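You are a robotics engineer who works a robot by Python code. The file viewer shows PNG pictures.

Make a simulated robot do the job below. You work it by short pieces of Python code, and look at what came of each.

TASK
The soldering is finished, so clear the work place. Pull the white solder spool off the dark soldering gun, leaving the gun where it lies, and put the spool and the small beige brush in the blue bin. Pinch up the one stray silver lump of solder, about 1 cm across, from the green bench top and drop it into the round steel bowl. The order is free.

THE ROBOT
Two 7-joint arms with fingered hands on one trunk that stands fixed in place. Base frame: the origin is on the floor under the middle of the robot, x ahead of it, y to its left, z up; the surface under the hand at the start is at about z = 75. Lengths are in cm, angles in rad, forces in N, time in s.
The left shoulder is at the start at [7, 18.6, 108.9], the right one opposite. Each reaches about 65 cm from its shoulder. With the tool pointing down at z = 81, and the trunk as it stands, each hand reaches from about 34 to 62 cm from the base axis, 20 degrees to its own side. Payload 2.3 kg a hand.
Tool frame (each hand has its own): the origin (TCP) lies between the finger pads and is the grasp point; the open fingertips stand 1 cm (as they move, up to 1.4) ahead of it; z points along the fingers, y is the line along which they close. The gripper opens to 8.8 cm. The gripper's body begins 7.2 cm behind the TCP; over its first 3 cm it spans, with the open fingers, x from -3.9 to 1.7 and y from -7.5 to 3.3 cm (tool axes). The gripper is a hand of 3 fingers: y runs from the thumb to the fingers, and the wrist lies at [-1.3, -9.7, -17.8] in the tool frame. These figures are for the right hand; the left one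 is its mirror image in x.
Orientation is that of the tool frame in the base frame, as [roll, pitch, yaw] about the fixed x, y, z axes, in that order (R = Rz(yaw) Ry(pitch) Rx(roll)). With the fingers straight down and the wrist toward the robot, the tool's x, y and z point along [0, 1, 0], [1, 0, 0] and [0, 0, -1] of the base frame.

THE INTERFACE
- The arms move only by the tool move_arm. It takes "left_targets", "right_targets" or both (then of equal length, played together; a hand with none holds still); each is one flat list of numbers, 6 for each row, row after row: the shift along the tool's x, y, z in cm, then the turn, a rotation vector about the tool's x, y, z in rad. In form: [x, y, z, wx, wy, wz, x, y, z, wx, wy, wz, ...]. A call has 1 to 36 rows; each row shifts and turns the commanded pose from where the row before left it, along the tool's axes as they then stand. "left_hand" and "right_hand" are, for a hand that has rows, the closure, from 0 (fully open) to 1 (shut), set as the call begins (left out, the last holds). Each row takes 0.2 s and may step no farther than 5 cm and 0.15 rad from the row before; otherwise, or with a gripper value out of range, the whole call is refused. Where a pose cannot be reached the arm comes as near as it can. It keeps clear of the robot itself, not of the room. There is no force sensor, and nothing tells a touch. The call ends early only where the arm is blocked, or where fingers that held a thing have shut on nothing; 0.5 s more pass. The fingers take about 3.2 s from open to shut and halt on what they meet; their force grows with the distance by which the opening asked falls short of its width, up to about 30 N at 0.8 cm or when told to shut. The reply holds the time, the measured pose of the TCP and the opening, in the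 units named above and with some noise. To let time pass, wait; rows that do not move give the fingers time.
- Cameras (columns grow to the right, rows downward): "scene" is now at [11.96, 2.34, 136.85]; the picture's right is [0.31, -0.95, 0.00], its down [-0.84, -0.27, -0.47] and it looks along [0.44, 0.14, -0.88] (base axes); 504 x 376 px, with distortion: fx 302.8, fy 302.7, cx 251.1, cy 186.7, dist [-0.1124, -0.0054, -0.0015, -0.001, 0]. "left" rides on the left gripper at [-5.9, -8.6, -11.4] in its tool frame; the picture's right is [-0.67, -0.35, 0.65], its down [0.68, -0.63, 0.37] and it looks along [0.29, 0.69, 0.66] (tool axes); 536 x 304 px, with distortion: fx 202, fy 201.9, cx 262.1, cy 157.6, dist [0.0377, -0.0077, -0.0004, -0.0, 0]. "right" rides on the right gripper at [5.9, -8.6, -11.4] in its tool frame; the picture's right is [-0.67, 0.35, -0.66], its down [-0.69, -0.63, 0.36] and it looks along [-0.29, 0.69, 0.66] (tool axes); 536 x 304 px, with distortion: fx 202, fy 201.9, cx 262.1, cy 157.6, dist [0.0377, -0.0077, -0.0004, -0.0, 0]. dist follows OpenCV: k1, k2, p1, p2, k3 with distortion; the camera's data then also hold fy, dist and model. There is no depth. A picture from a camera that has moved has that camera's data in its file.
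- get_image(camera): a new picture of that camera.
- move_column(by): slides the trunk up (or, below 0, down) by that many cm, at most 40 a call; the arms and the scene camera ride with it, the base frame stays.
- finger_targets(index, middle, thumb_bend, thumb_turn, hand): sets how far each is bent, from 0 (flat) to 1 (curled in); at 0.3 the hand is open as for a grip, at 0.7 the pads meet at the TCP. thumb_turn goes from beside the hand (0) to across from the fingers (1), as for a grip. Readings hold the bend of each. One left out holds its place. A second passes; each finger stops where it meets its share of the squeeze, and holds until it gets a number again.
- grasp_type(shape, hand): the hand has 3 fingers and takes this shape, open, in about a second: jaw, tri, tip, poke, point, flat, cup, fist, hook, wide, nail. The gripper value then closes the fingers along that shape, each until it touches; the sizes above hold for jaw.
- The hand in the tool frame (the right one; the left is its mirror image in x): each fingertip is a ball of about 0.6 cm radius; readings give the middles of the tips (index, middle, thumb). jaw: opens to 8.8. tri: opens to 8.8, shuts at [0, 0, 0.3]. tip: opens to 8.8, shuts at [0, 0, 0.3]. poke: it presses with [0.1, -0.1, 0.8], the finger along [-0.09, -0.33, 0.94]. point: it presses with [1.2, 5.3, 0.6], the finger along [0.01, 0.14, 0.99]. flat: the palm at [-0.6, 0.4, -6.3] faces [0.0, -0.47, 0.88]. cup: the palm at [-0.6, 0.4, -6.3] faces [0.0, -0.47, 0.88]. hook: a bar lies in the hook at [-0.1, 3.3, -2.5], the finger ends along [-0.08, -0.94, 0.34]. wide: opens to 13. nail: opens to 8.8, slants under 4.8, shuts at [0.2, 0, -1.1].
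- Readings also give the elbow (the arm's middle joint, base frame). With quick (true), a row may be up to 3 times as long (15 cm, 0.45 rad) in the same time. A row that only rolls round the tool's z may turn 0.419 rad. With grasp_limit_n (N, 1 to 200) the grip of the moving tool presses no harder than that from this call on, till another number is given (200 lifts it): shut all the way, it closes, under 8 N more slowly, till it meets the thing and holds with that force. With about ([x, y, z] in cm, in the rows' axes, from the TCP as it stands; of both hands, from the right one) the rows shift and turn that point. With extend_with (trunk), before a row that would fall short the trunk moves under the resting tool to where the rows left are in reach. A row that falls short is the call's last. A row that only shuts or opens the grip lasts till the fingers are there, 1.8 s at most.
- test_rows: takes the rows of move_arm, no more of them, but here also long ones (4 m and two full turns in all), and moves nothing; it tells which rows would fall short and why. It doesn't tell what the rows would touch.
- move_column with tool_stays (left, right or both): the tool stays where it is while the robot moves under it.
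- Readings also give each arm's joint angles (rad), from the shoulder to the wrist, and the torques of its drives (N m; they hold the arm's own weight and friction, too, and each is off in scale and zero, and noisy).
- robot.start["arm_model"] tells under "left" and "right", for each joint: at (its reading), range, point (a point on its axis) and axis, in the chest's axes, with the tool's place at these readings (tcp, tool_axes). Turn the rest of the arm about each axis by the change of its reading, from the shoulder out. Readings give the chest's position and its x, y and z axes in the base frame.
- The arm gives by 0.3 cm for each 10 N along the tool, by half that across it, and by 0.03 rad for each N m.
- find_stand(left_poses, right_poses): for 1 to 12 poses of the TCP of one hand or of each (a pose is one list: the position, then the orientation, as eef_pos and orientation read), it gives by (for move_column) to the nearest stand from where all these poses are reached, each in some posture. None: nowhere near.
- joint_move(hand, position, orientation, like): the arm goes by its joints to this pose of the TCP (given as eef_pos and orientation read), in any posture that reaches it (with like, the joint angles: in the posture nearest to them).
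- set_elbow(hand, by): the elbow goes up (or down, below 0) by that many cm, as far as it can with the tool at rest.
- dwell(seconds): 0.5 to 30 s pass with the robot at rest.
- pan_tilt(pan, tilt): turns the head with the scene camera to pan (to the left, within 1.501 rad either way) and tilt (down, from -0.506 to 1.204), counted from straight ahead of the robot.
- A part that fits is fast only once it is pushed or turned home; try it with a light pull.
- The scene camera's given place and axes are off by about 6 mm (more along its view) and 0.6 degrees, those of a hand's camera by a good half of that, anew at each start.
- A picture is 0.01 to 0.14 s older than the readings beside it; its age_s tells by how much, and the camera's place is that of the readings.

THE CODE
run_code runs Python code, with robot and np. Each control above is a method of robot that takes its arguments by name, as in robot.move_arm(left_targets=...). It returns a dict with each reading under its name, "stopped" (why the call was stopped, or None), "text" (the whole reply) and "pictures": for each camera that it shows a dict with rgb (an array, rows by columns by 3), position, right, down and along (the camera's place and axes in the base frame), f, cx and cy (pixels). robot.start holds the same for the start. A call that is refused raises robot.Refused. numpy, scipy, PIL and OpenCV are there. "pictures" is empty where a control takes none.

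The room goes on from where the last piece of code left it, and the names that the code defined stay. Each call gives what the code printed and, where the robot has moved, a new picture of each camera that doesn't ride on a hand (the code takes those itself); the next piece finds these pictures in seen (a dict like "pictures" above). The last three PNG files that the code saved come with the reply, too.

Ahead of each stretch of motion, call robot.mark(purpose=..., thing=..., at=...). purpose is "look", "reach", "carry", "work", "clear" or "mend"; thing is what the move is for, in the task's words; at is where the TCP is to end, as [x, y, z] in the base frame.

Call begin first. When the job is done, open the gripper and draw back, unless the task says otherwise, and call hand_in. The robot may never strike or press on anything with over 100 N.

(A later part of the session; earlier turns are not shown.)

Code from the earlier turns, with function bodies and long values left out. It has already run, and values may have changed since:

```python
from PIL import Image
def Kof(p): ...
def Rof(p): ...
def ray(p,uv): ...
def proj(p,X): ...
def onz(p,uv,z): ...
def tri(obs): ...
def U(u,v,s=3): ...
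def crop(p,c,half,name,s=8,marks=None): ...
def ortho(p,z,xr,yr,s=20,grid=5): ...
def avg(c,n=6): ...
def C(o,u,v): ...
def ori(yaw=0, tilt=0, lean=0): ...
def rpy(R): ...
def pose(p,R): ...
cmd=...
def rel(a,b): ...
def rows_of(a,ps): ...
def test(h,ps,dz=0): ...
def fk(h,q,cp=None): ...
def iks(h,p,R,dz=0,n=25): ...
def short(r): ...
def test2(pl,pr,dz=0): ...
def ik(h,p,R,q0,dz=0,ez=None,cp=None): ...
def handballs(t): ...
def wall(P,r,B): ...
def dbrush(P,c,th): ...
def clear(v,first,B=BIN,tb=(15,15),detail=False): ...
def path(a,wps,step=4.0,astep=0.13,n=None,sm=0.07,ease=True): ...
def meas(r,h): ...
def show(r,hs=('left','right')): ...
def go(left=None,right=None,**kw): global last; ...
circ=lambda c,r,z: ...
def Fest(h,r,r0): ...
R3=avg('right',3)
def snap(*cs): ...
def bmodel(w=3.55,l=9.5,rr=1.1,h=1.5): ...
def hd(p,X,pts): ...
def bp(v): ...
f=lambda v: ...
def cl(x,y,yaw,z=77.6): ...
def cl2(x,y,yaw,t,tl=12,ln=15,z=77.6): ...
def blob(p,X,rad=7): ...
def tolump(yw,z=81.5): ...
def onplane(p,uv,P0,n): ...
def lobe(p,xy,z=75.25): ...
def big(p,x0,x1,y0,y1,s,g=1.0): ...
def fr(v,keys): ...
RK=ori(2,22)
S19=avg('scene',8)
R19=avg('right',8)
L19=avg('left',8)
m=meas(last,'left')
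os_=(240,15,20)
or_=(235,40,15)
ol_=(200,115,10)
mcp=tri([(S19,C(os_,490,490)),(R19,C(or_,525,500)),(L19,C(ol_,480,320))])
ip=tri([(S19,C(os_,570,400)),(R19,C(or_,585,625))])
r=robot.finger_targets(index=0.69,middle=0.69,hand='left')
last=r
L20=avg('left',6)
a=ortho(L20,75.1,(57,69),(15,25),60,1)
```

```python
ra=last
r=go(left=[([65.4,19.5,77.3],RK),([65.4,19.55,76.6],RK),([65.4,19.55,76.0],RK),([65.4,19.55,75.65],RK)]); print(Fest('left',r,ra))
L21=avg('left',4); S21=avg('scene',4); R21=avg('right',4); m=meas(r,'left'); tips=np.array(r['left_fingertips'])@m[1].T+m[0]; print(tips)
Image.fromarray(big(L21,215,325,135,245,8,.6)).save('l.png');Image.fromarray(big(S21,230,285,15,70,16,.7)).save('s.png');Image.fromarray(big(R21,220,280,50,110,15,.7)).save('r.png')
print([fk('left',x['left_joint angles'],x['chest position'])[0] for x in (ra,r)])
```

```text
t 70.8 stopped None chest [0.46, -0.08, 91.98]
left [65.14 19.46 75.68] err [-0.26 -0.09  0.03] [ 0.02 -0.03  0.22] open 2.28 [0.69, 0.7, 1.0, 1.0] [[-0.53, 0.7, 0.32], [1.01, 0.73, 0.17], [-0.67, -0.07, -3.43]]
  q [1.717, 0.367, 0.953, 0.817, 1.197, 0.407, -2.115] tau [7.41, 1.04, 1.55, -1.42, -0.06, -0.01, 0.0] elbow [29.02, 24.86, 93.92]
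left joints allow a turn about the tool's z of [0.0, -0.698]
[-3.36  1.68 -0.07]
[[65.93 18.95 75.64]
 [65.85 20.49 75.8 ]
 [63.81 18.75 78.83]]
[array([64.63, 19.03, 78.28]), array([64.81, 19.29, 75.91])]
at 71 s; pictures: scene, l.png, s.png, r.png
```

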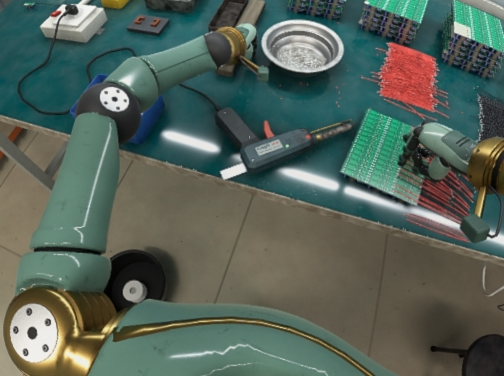

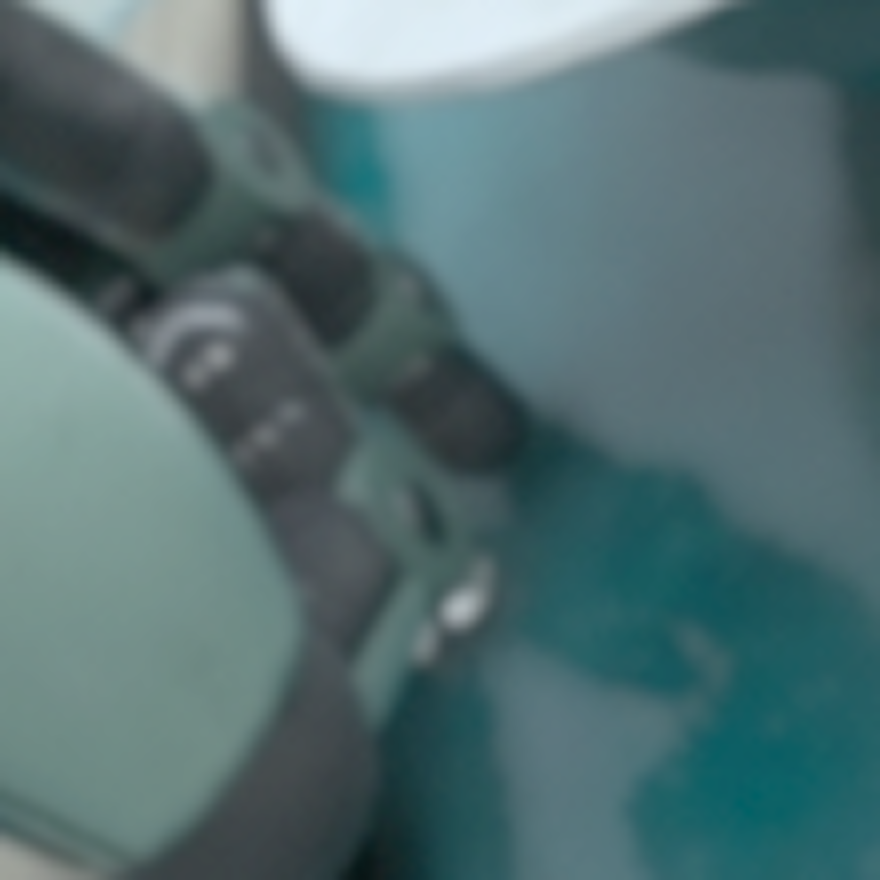

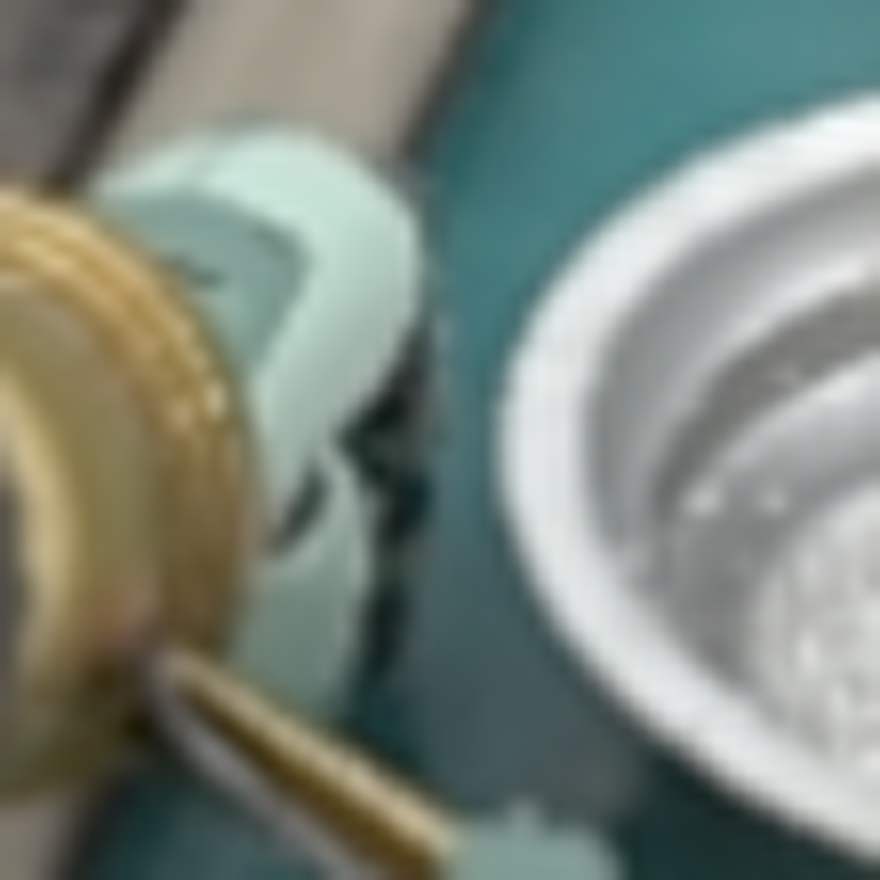

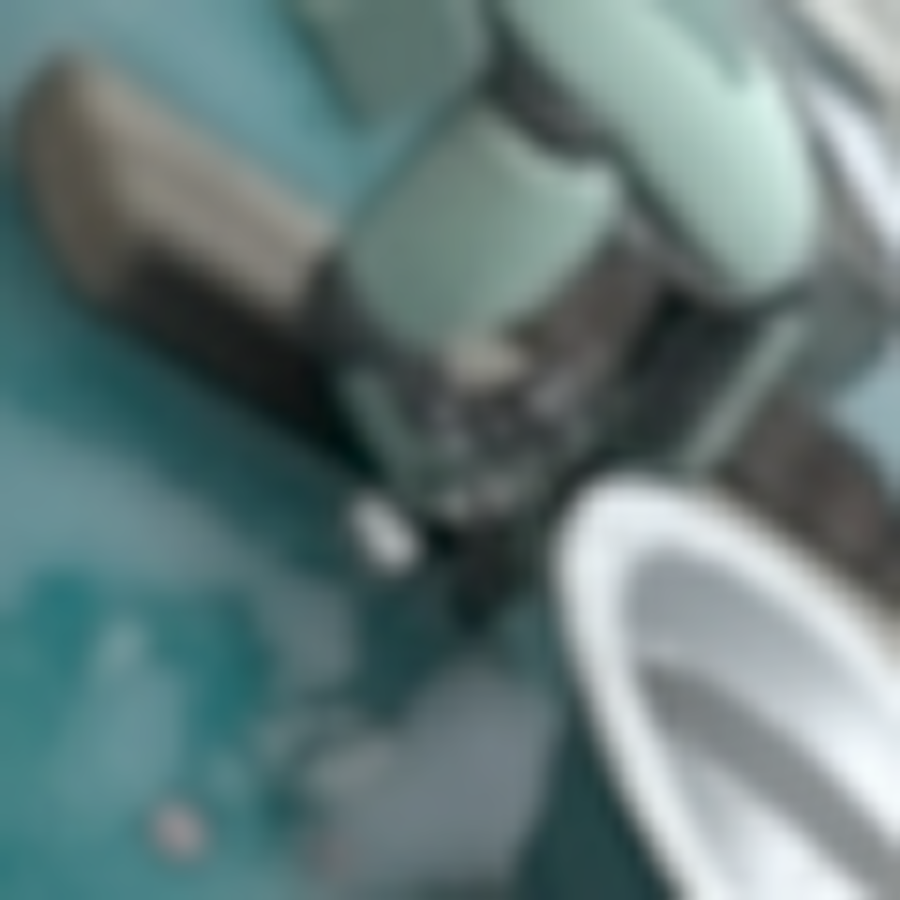

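```python
def rk(x): 
    s=(65.4-x)/9.4
    return ([x,19.55-0.9*s**1.3,75.6+0.1*s],ori(2-4*s,22-8*s))
ra=last
r=go(left=[rk(x) for x in (65.0,64.5,64.0,63.4,62.8,62.2)])
L21=avg('left',4); R21=avg('right',4); m=meas(r,'left'); tips=np.array(r['left_fingertips'])@m[1].T+m[0]; print(tips)
Image.fromarray(big(L21,215,325,135,245,8,.6)).save('l.png');Image.fromarray(big(R21,210,270,45,105,15,.7)).save('r.png')
```

```text
t 72.5 stopped None chest [0.48, -0.06, 91.91]
left [61.96 19.37 75.75] err [-0.24  0.04  0.12] [-0.35 -0.14 -0.11] open 2.14 [0.71, 0.68, 1.0, 1.0] [[-0.36, 0.56, 0.18], [0.82, 0.76, 0.47], [-0.67, -0.07, -3.43]]
  q [1.817, 0.513, 0.951, 1.143, 1.011, 0.501, -1.929] tau [6.06, -0.9, 1.62, -0.33, 0.18, -0.2, 0.03] elbow [27.56, 27.99, 95.91]
left joints allow a turn about the tool's z of [0.175, -1.047]
[[62.55 19.02 75.77]
 [62.82 20.2  75.56]
 [60.75 18.69 78.96]]
at 73 s; pictures: scene, l.png, r.png
```

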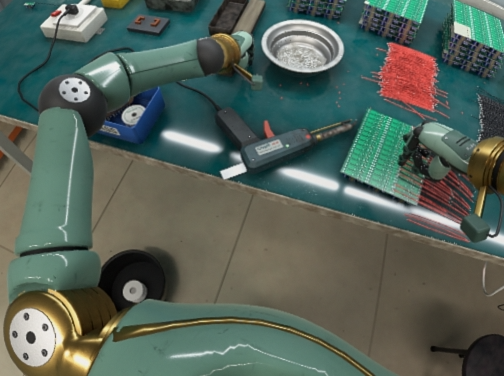

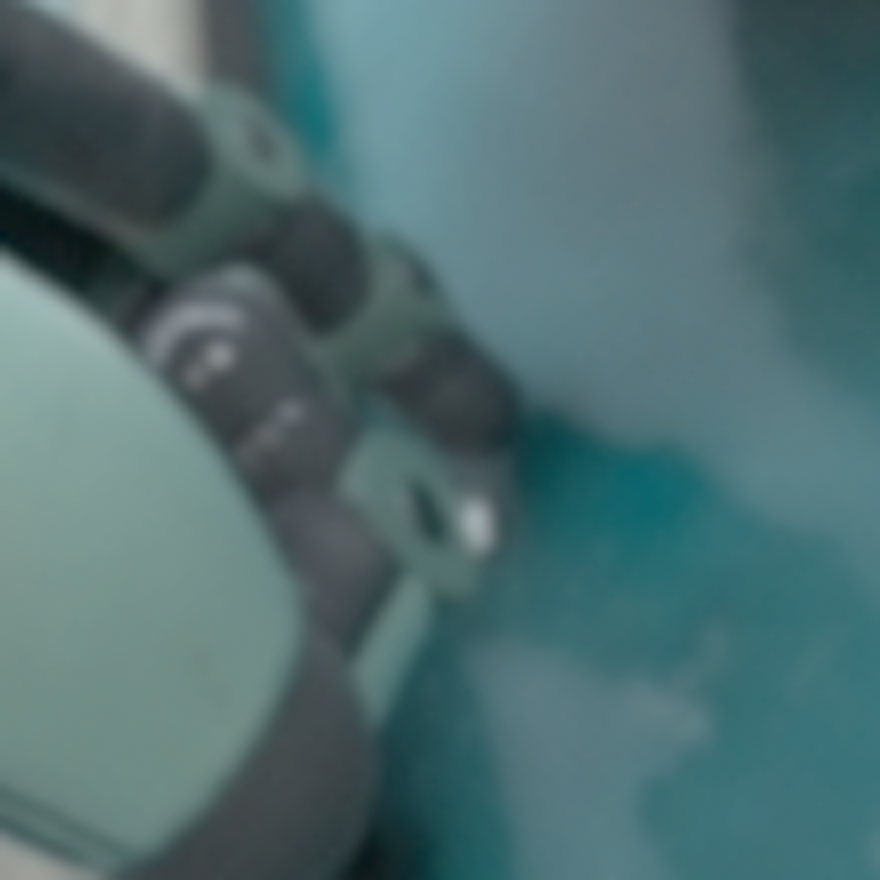

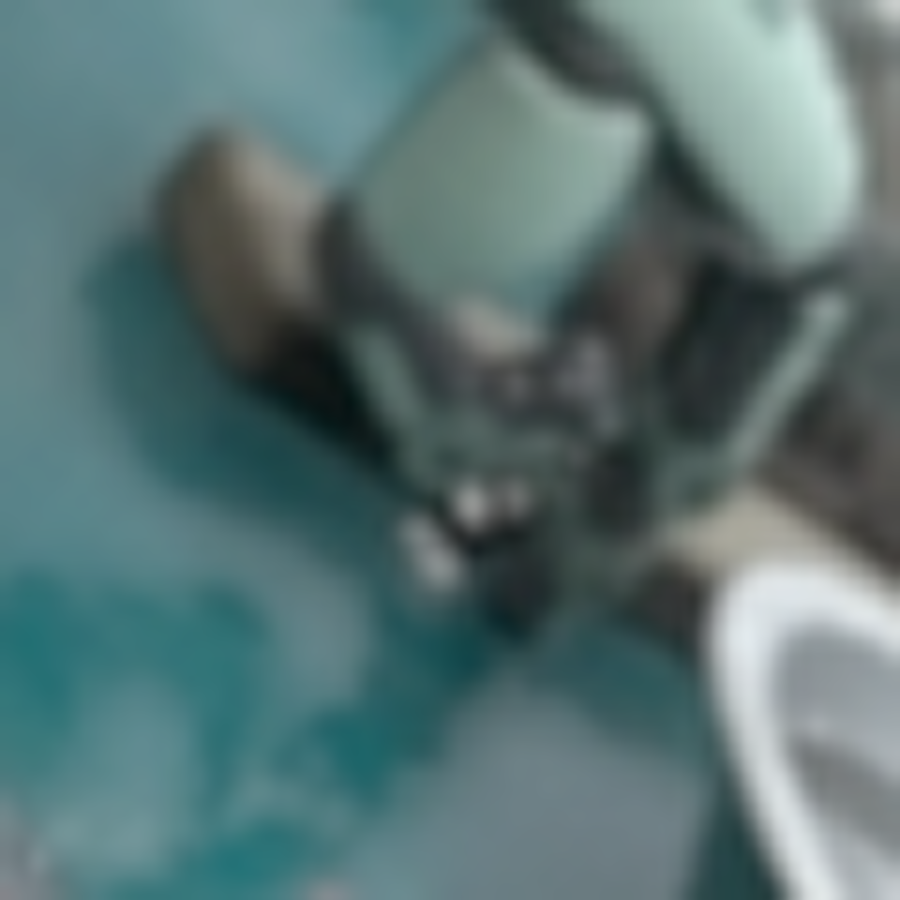

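```python
xs=[61.7,61.0,60.2,59.4,58.6,57.9,57.4,57.1]
pl=[([x,19.33-1.1*((62.2-x)/5.1),75.67+0.05*(62.2-x)/5.1],ori(0.6-2*(62.2-x)/5.1,19.3-4*(62.2-x)/5.1)) for x in xs]
r=go(left=pl)
L21=avg('left',4); R21=avg('right',4); m=meas(r,'left'); tips=np.array(r['left_fingertips'])@m[1].T+m[0]; print(tips)
Image.fromarray(big(L21,215,325,135,245,8,.6)).save('l.png');Image.fromarray(big(R21,200,260,40,100,15,.7)).save('r.png')
```

```text
t 75.0 stopped None chest [0.44, -0.04, 91.89]
left [56.7  18.13 75.85] err [-0.4  -0.1   0.13] [ 0.03 -0.   -0.22] open 2.44 [0.65, 0.71, 1.0, 1.0] [[-0.58, 0.86, 0.53], [0.67, 0.49, 0.24], [-0.67, -0.07, -3.43]]
  q [1.918, 0.651, 0.962, 1.497, 0.941, 0.661, -1.845] tau [4.26, -0.73, 2.04, -0.25, 0.24, -0.08, -0.01] elbow [25.85, 30.97, 97.31]
left joints allow a turn about the tool's z of [0.175, -1.396]
[[57.66 17.53 75.57]
 [57.25 18.79 75.75]
 [55.72 17.48 79.14]]
at 75 s; pictures: scene, l.png, r.png
```

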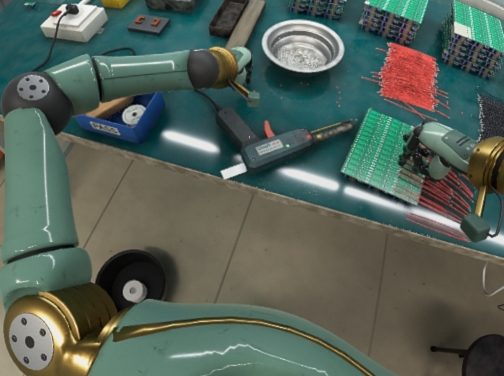

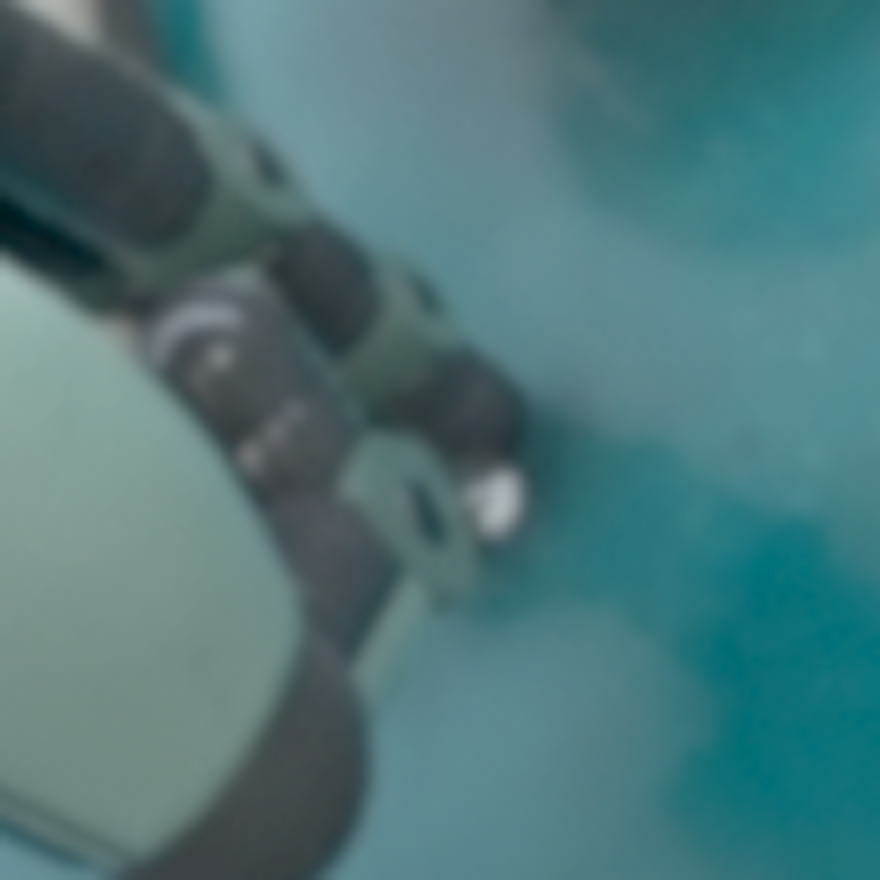

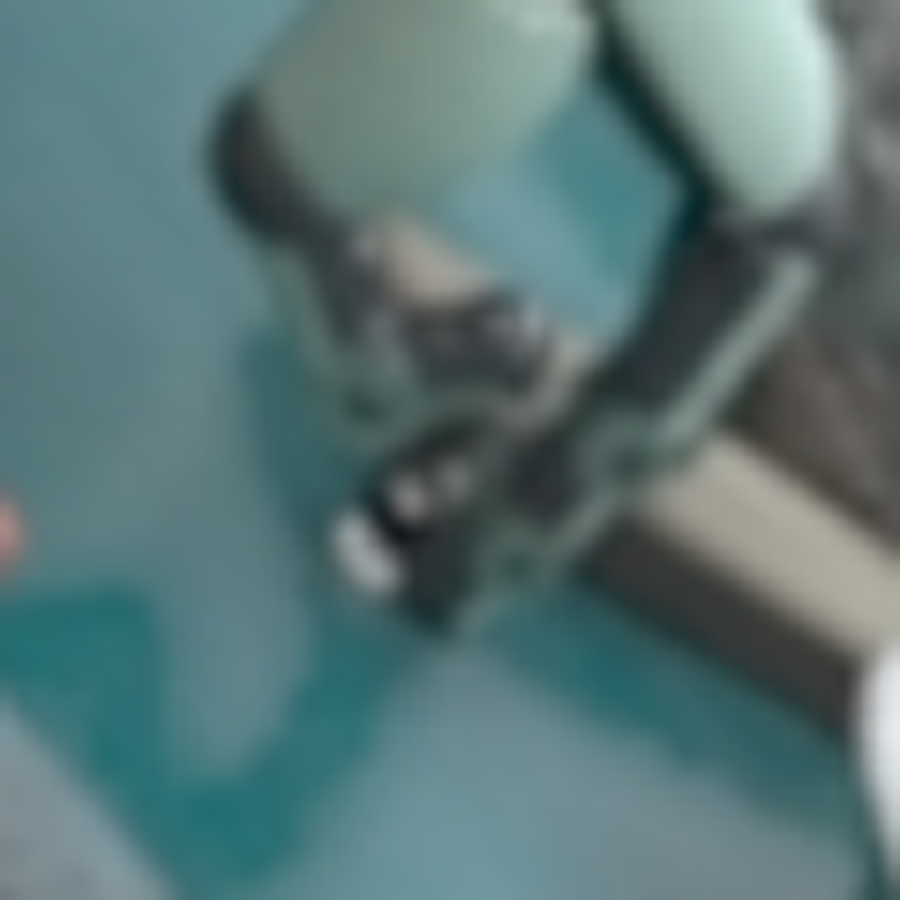

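```python
robot.mark(purpose='mend',thing='stray silver lump of solder (pinch it up again)',at=[56.5,18.1,74.6])
RL=ori(0)
r=go(left=[([57.4,18.23,76.2],ori(-1.2,14)),([57.2,18.2,77.4],ori(-.7,8)),([56.7,18.2,78.2],ori(0,2)),([56.5,18.2,78.3],RL)])
r=robot.grasp_type(shape='nail',hand='left'); last=r; show(r,['left'])
L22,S22=snap('left','scene')
Image.fromarray(ortho(L22,75.1,(53,59),(15,21),130,1)).save('o1.png')
```

```text
t 77.0 stopped None chest [0.53, -0.06, 91.89]
left [56.21 18.12 78.37] err [-0.29 -0.08  0.07] [ 0.03 -0.23 -0.01] open 2.19 [0.71, 0.71, 1.0, 1.0] [[-0.49, 0.35, 0.35], [0.52, 0.51, 0.25], [-0.67, -0.07, -3.43]]
  q [1.962, 0.508, 1.021, 1.157, 1.628, 0.86, -2.445] tau [6.84, -0.73, 2.74, -1.45, -0.1, -0.29, 0.02] elbow [26.84, 28.06, 98.77]
left joints allow a turn about the tool's z of [0.175, -0.873]
t 77.9 stopped None chest [0.53, -0.06, 91.89]
left [56.21 18.11 78.37] err [-0.29 -0.09  0.07] [ 0.03 -0.23 -0.01] open 8.12 [0.31, 0.92, 0.34, 0.98] [[-0.04, 4.84, 0.23], [0.76, -0.46, -3.82], [-0.11, -4.73, 0.15]]
  q [1.962, 0.508, 1.019, 1.157, 1.628, 0.859, -2.445] tau [7.4, -0.32, 2.55, -1.2, -0.15, -0.31, 0.07] elbow [26.84, 28.06, 98.77]
at 78 s; pictures: scene, left_.png, scene_.png, o1.png
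```

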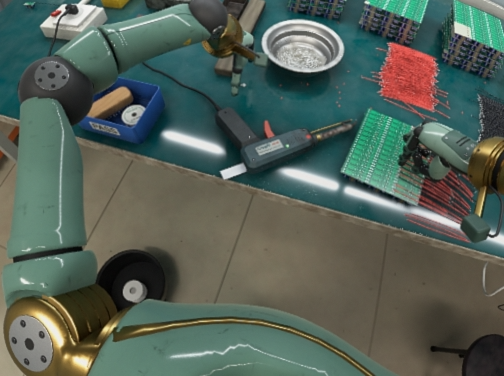

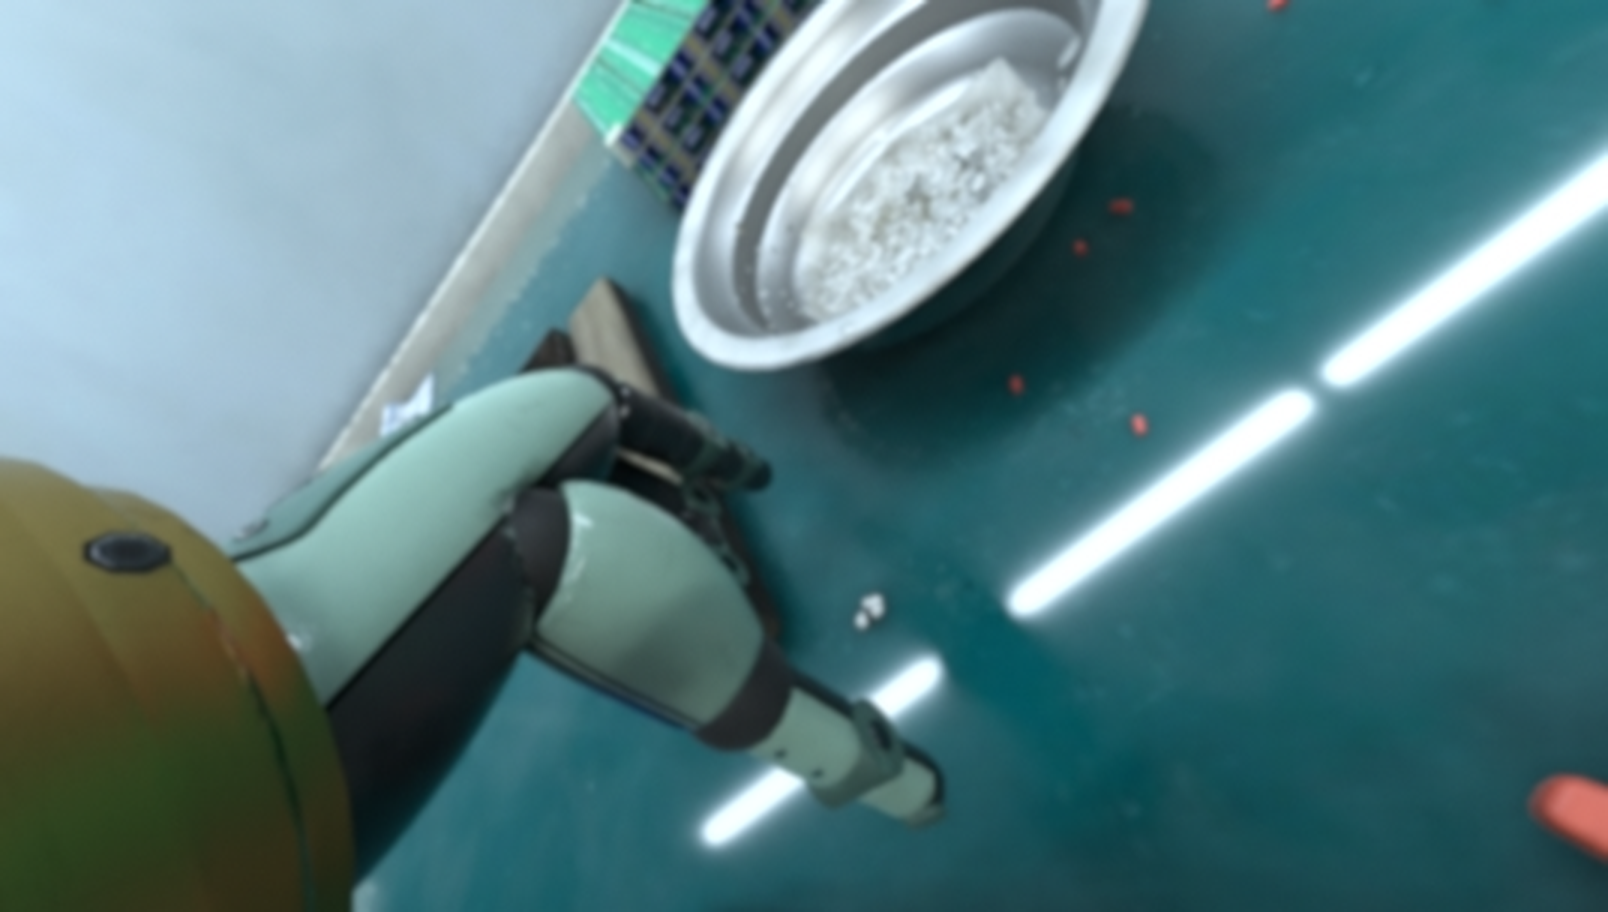

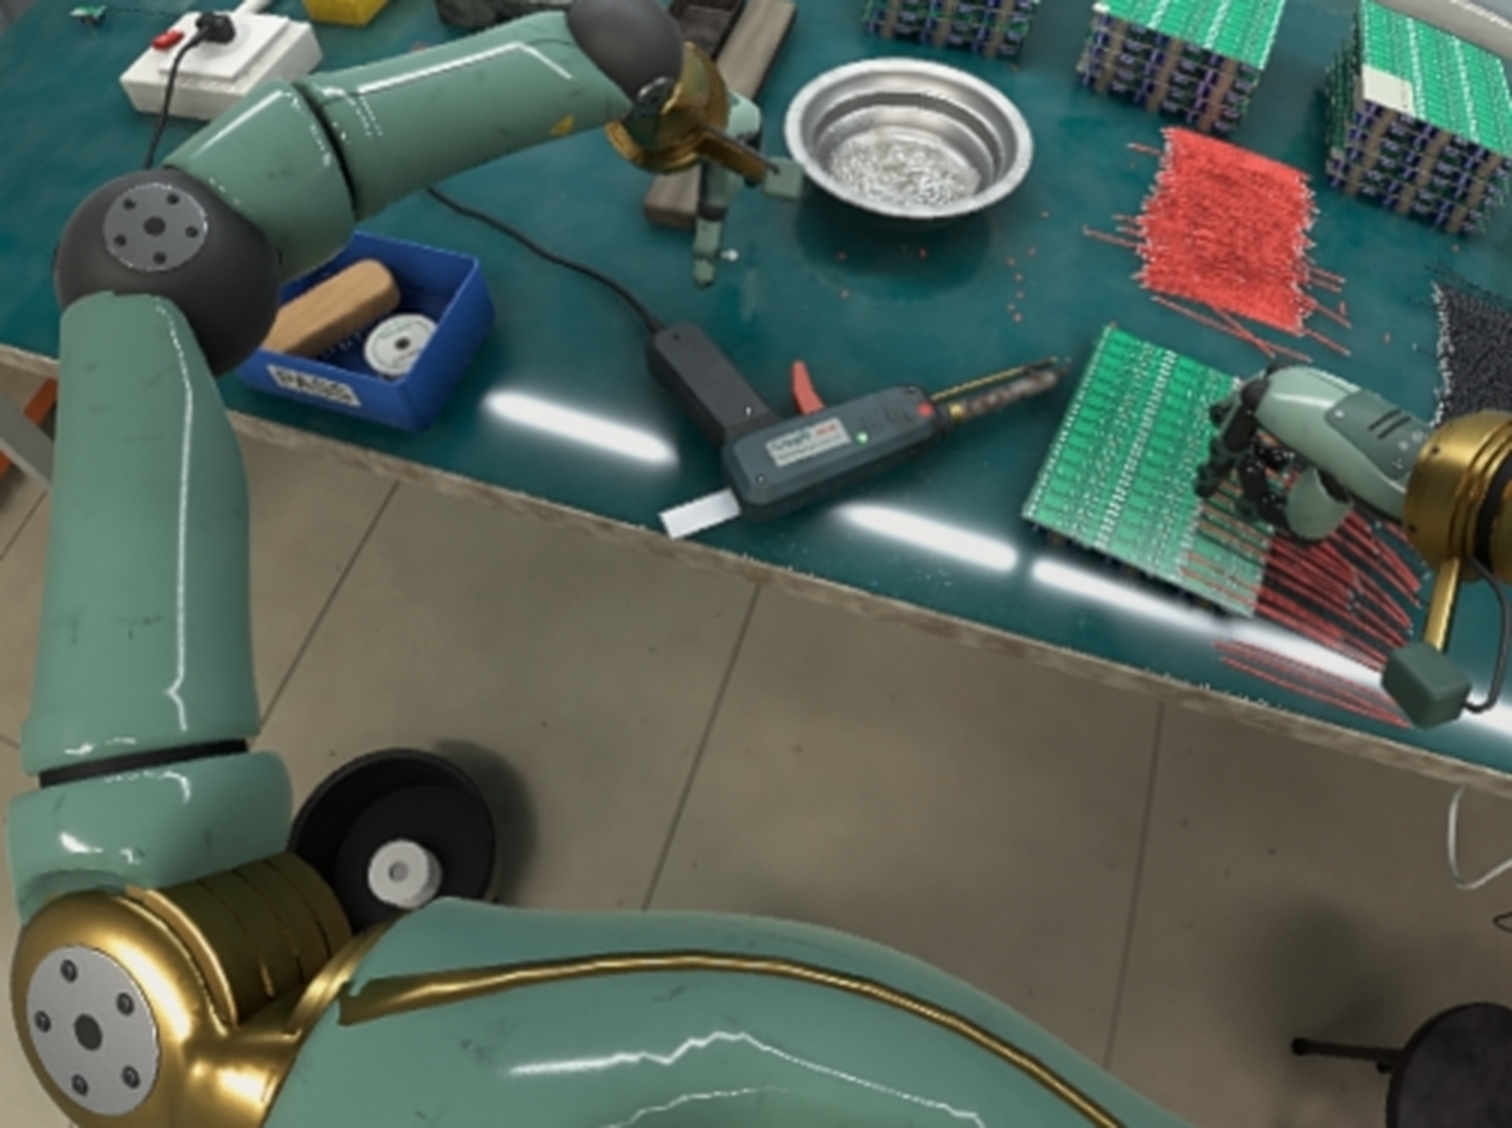

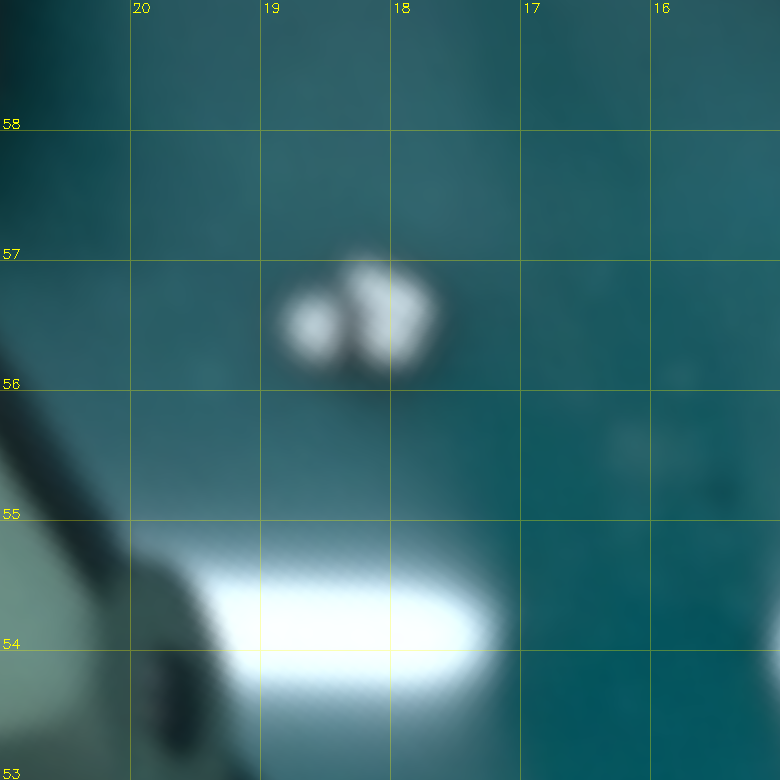

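```python
zs=[78.2,78.0,77.7,77.3,76.9,76.5,76.0,75.5,75.15,74.95]
pl=[([56.5+0.3*min(1,(i+1)/5),18.2+0.15*min(1,(i+1)/5),z],RL) for i,z in enumerate(zs)]
r=go(left=pl,left_hand=0.75); rl1=r
L23=avg('left',4); m=meas(r,'left'); tips=np.array(r['left_fingertips'])@m[1].T+m[0]; print(tips)
Image.fromarray(np.hstack([ortho(L23,z,(53.5,59.5),(15,21),100,1) for z in (75.1,tips[[0,2],2].mean())])).save('o1.png')
Image.fromarray(big(L23,220,310,150,240,10,.7)).save('l.png')
Image.fromarray(np.hstack([big(R3,200,270,0,50,12,.6),big(R3,275,335,70,120,12,.6)])).save('r.png')
```

```text
t 80.4 stopped None chest [0.53, -0.06, 91.89]
left [56.63 18.2  74.9 ] err [-0.17 -0.15 -0.05] [ 0.03 -0.23 -0.01] open 2.2 [0.71, 0.93, 0.5, 1.0] [[-0.2, 1.7, -1.01], [0.81, -0.26, -3.89], [-0.09, -1.71, -1.1]]
  q [1.885, 0.497, 0.993, 1.143, 1.581, 0.778, -2.407] tau [7.09, -0.67, 2.44, -1.44, -0.13, -0.3, 0.05] elbow [27.41, 27.84, 97.33]
left joints allow a turn about the tool's z of [0.175, -0.873]
[[58.33 18.   75.91]
 [56.37 19.03 78.79]
 [54.92 18.11 76.  ]]
at 80 s; pictures: scene, o1.png, l.png, r.png
```

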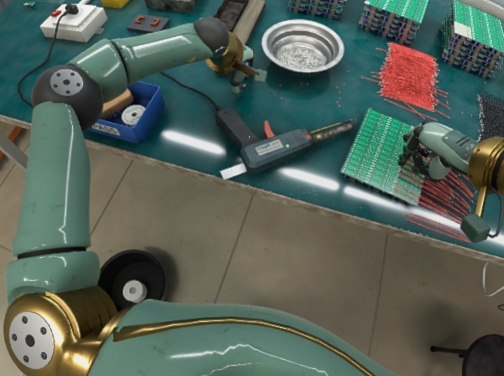

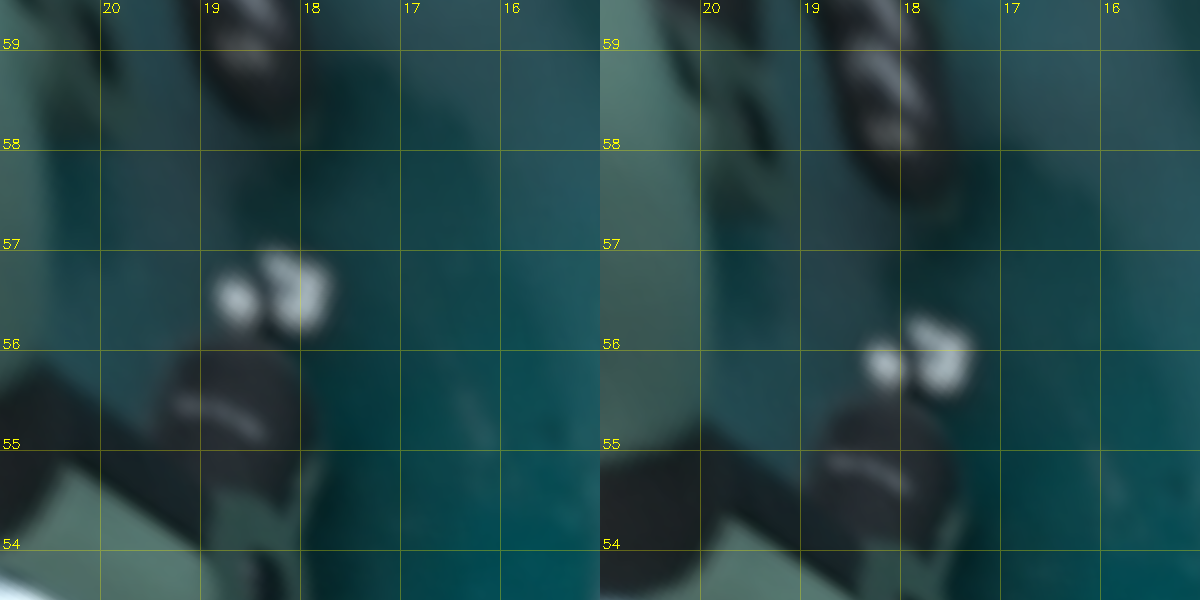

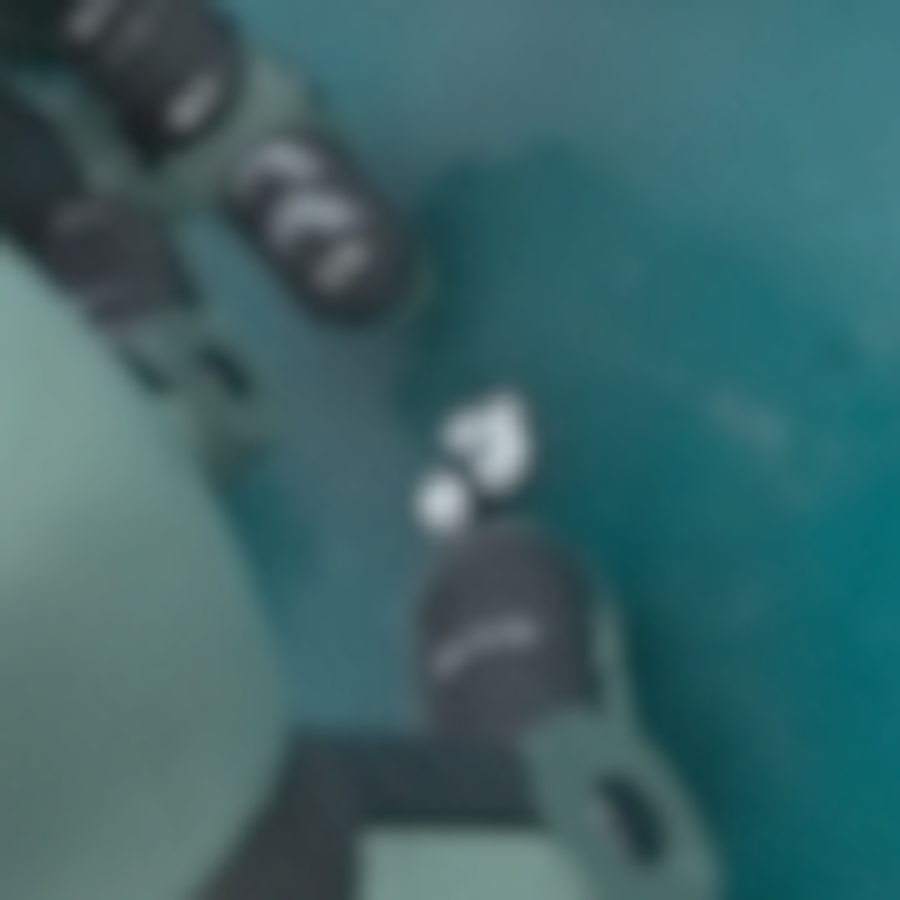

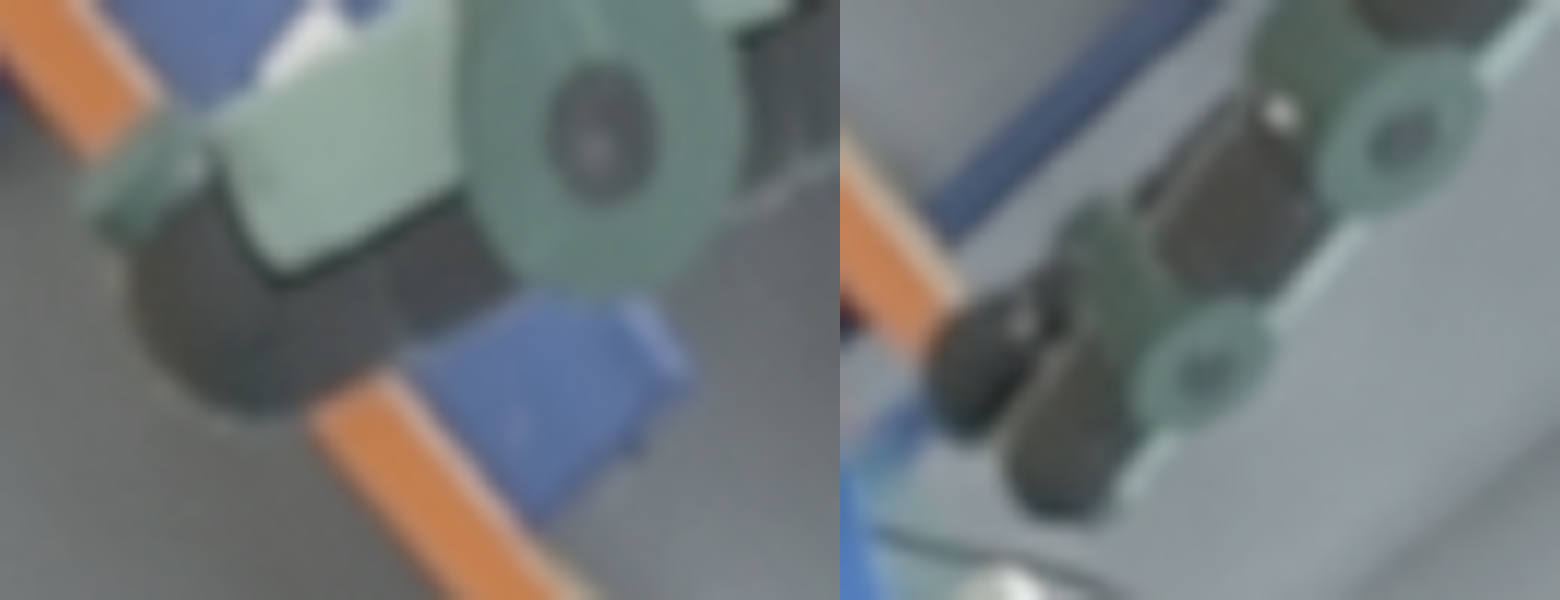

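```python
r=go(left=[([56.78,18.36,74.7],RL),([56.78,18.36,74.5],RL)]); print(Fest('left',r,rl1))
La=avg('left',1)
r=go(left=[cmd['left']],left_hand=1.0,grasp_limit_n=1.5); print(Fest('left',r,rl1))
L24=avg('left',3); R24=avg('right',3)
Image.fromarray(np.hstack([big(p,235,295,165,225,12,.7) for p in (La,L24)])).save('l.png');Image.fromarray(big(R24,200,250,50,100,16,.7)).save('r.png')
```

```text
t 81.0 stopped None chest [0.52, -0.07, 91.89]
left [56.63 18.3  74.55] err [-0.15 -0.06  0.05] [-0.03 -0.23 -0.01] open 2.17 [0.71, 0.93, 0.5, 1.0] [[-0.2, 1.69, -1.08], [0.81, -0.26, -3.89], [-0.09, -1.71, -1.1]]
  q [1.88, 0.501, 0.988, 1.15, 1.573, 0.768, -2.398] tau [5.45, 0.21, 1.41, -0.45, -0.06, 0.0, 0.05] elbow [27.63, 27.78, 97.09]
left joints allow a turn about the tool's z of [0.175, -0.873]
[-3.25  1.21 -2.17]
t 82.7 stopped None chest [0.47, -0.07, 91.89]
left [56.61 18.25 74.51] err [-0.17 -0.11  0.01] [ 0.03 -0.23 -0.01] open 0.38 [0.75, 0.94, 0.5, 1.0] [[-0.27, 0.6, -1.05], [0.86, -0.29, -4.14], [-0.15, -1.1, -1.07]]
  q [1.878, 0.497, 0.988, 1.145, 1.574, 0.77, -2.4] tau [6.24, -0.1, 1.92, -0.64, -0.02, -0.09, 0.05] elbow [27.41, 27.62, 97.14]
left joints allow a turn about the tool's z of [0.175, -0.873]
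[-3.21  0.69 -0.58]
at 83 s; pictures: scene, l.png, r.png
```

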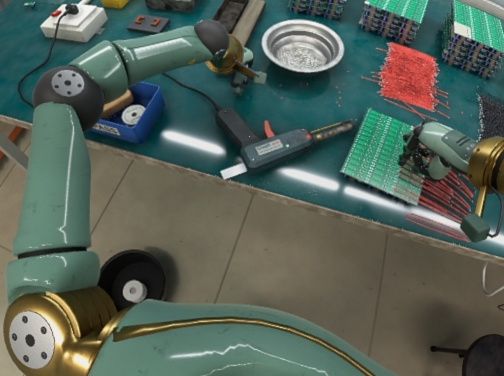

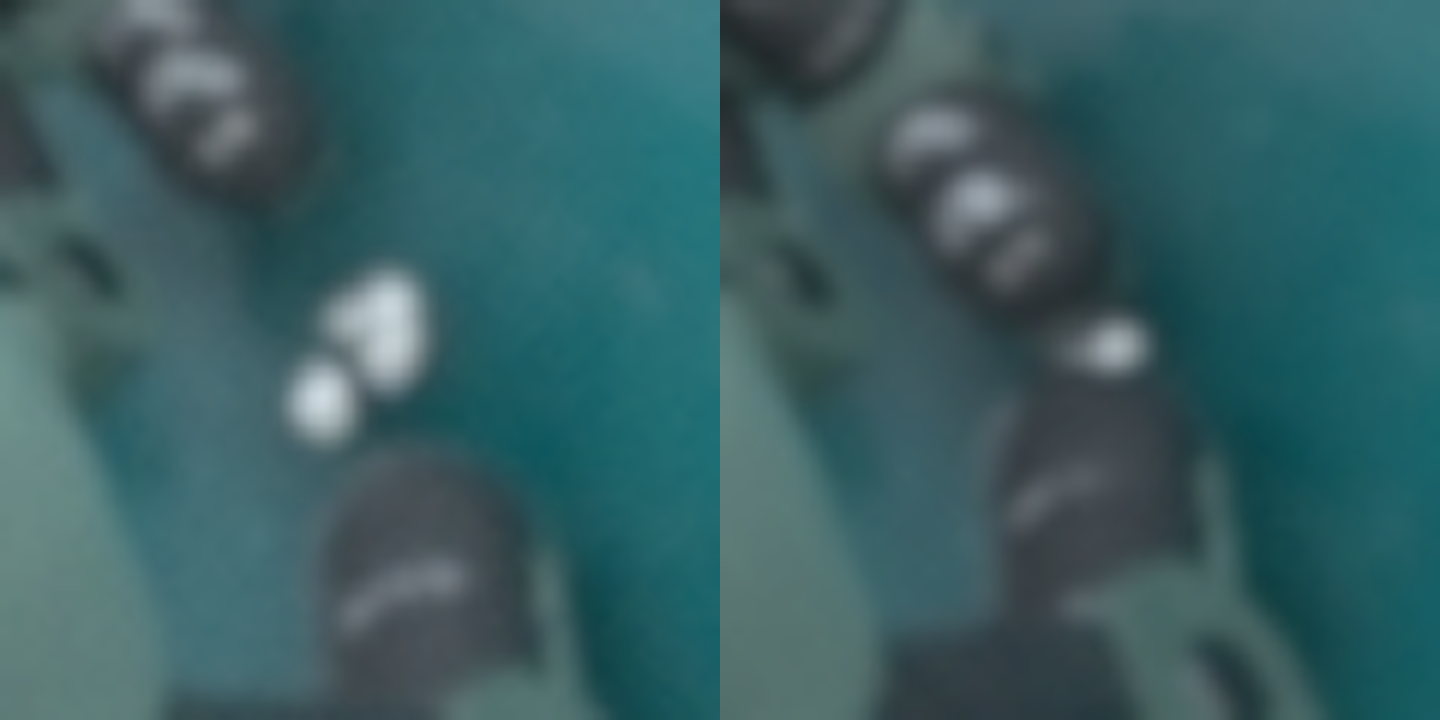

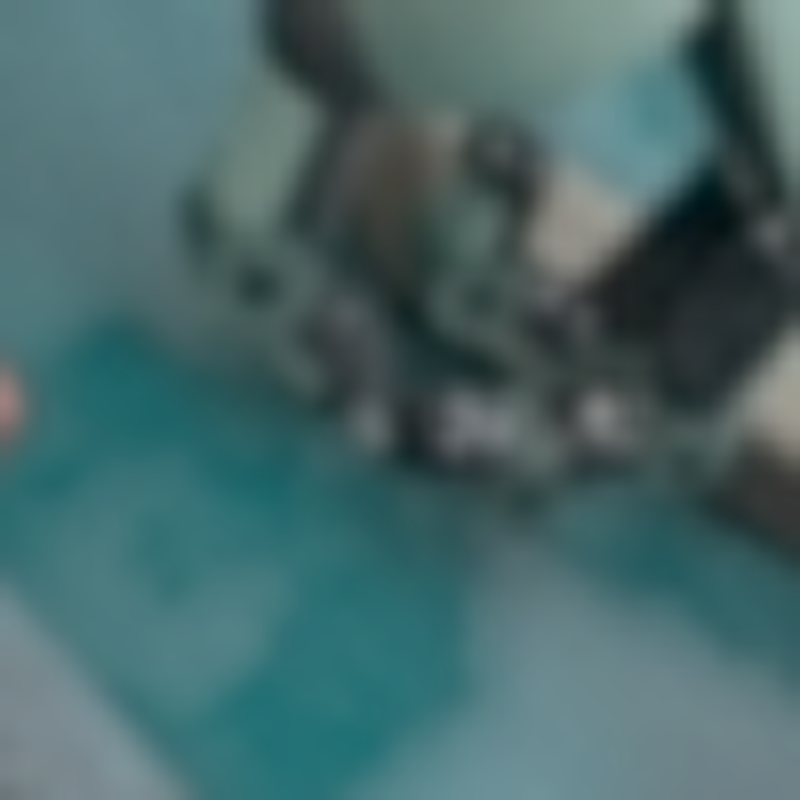

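```python
robot.mark(purpose='carry',thing='stray silver lump of solder to the steel bowl',at=[66,9.6,79.3])
r=go(left=[([56.78,18.36,75.3],RL),([56.78,18.36,76.1],RL)])
L25=avg('left',1); R25=avg('right',1)
Image.fromarray(np.hstack([big(p,235,295,165,225,12,.7) for p in (L24,L25)])).save('l.png');Image.fromarray(big(R25,200,250,50,100,16,.7)).save('r.png')
```

```text
t 83.6 stopped None chest [0.52, -0.07, 91.89]
left [56.53 18.29 76.14] err [-0.25 -0.07  0.04] [ 0.03 -0.23 -0.01] open 0.0 [0.76, 0.94, 0.52, 1.0] [[-0.28, 0.41, -0.96], [0.63, -0.43, -4.07], [-0.22, -0.8, -1.19]]
  q [1.909, 0.501, 1.004, 1.143, 1.6, 0.806, -2.428] tau [6.94, 0.13, 2.33, -1.1, -0.19, -0.39, 0.09] elbow [27.25, 28.0, 97.8]
left joints allow a turn about the tool's z of [0.175, -0.873]
at 84 s; pictures: scene, l.png, r.png
```

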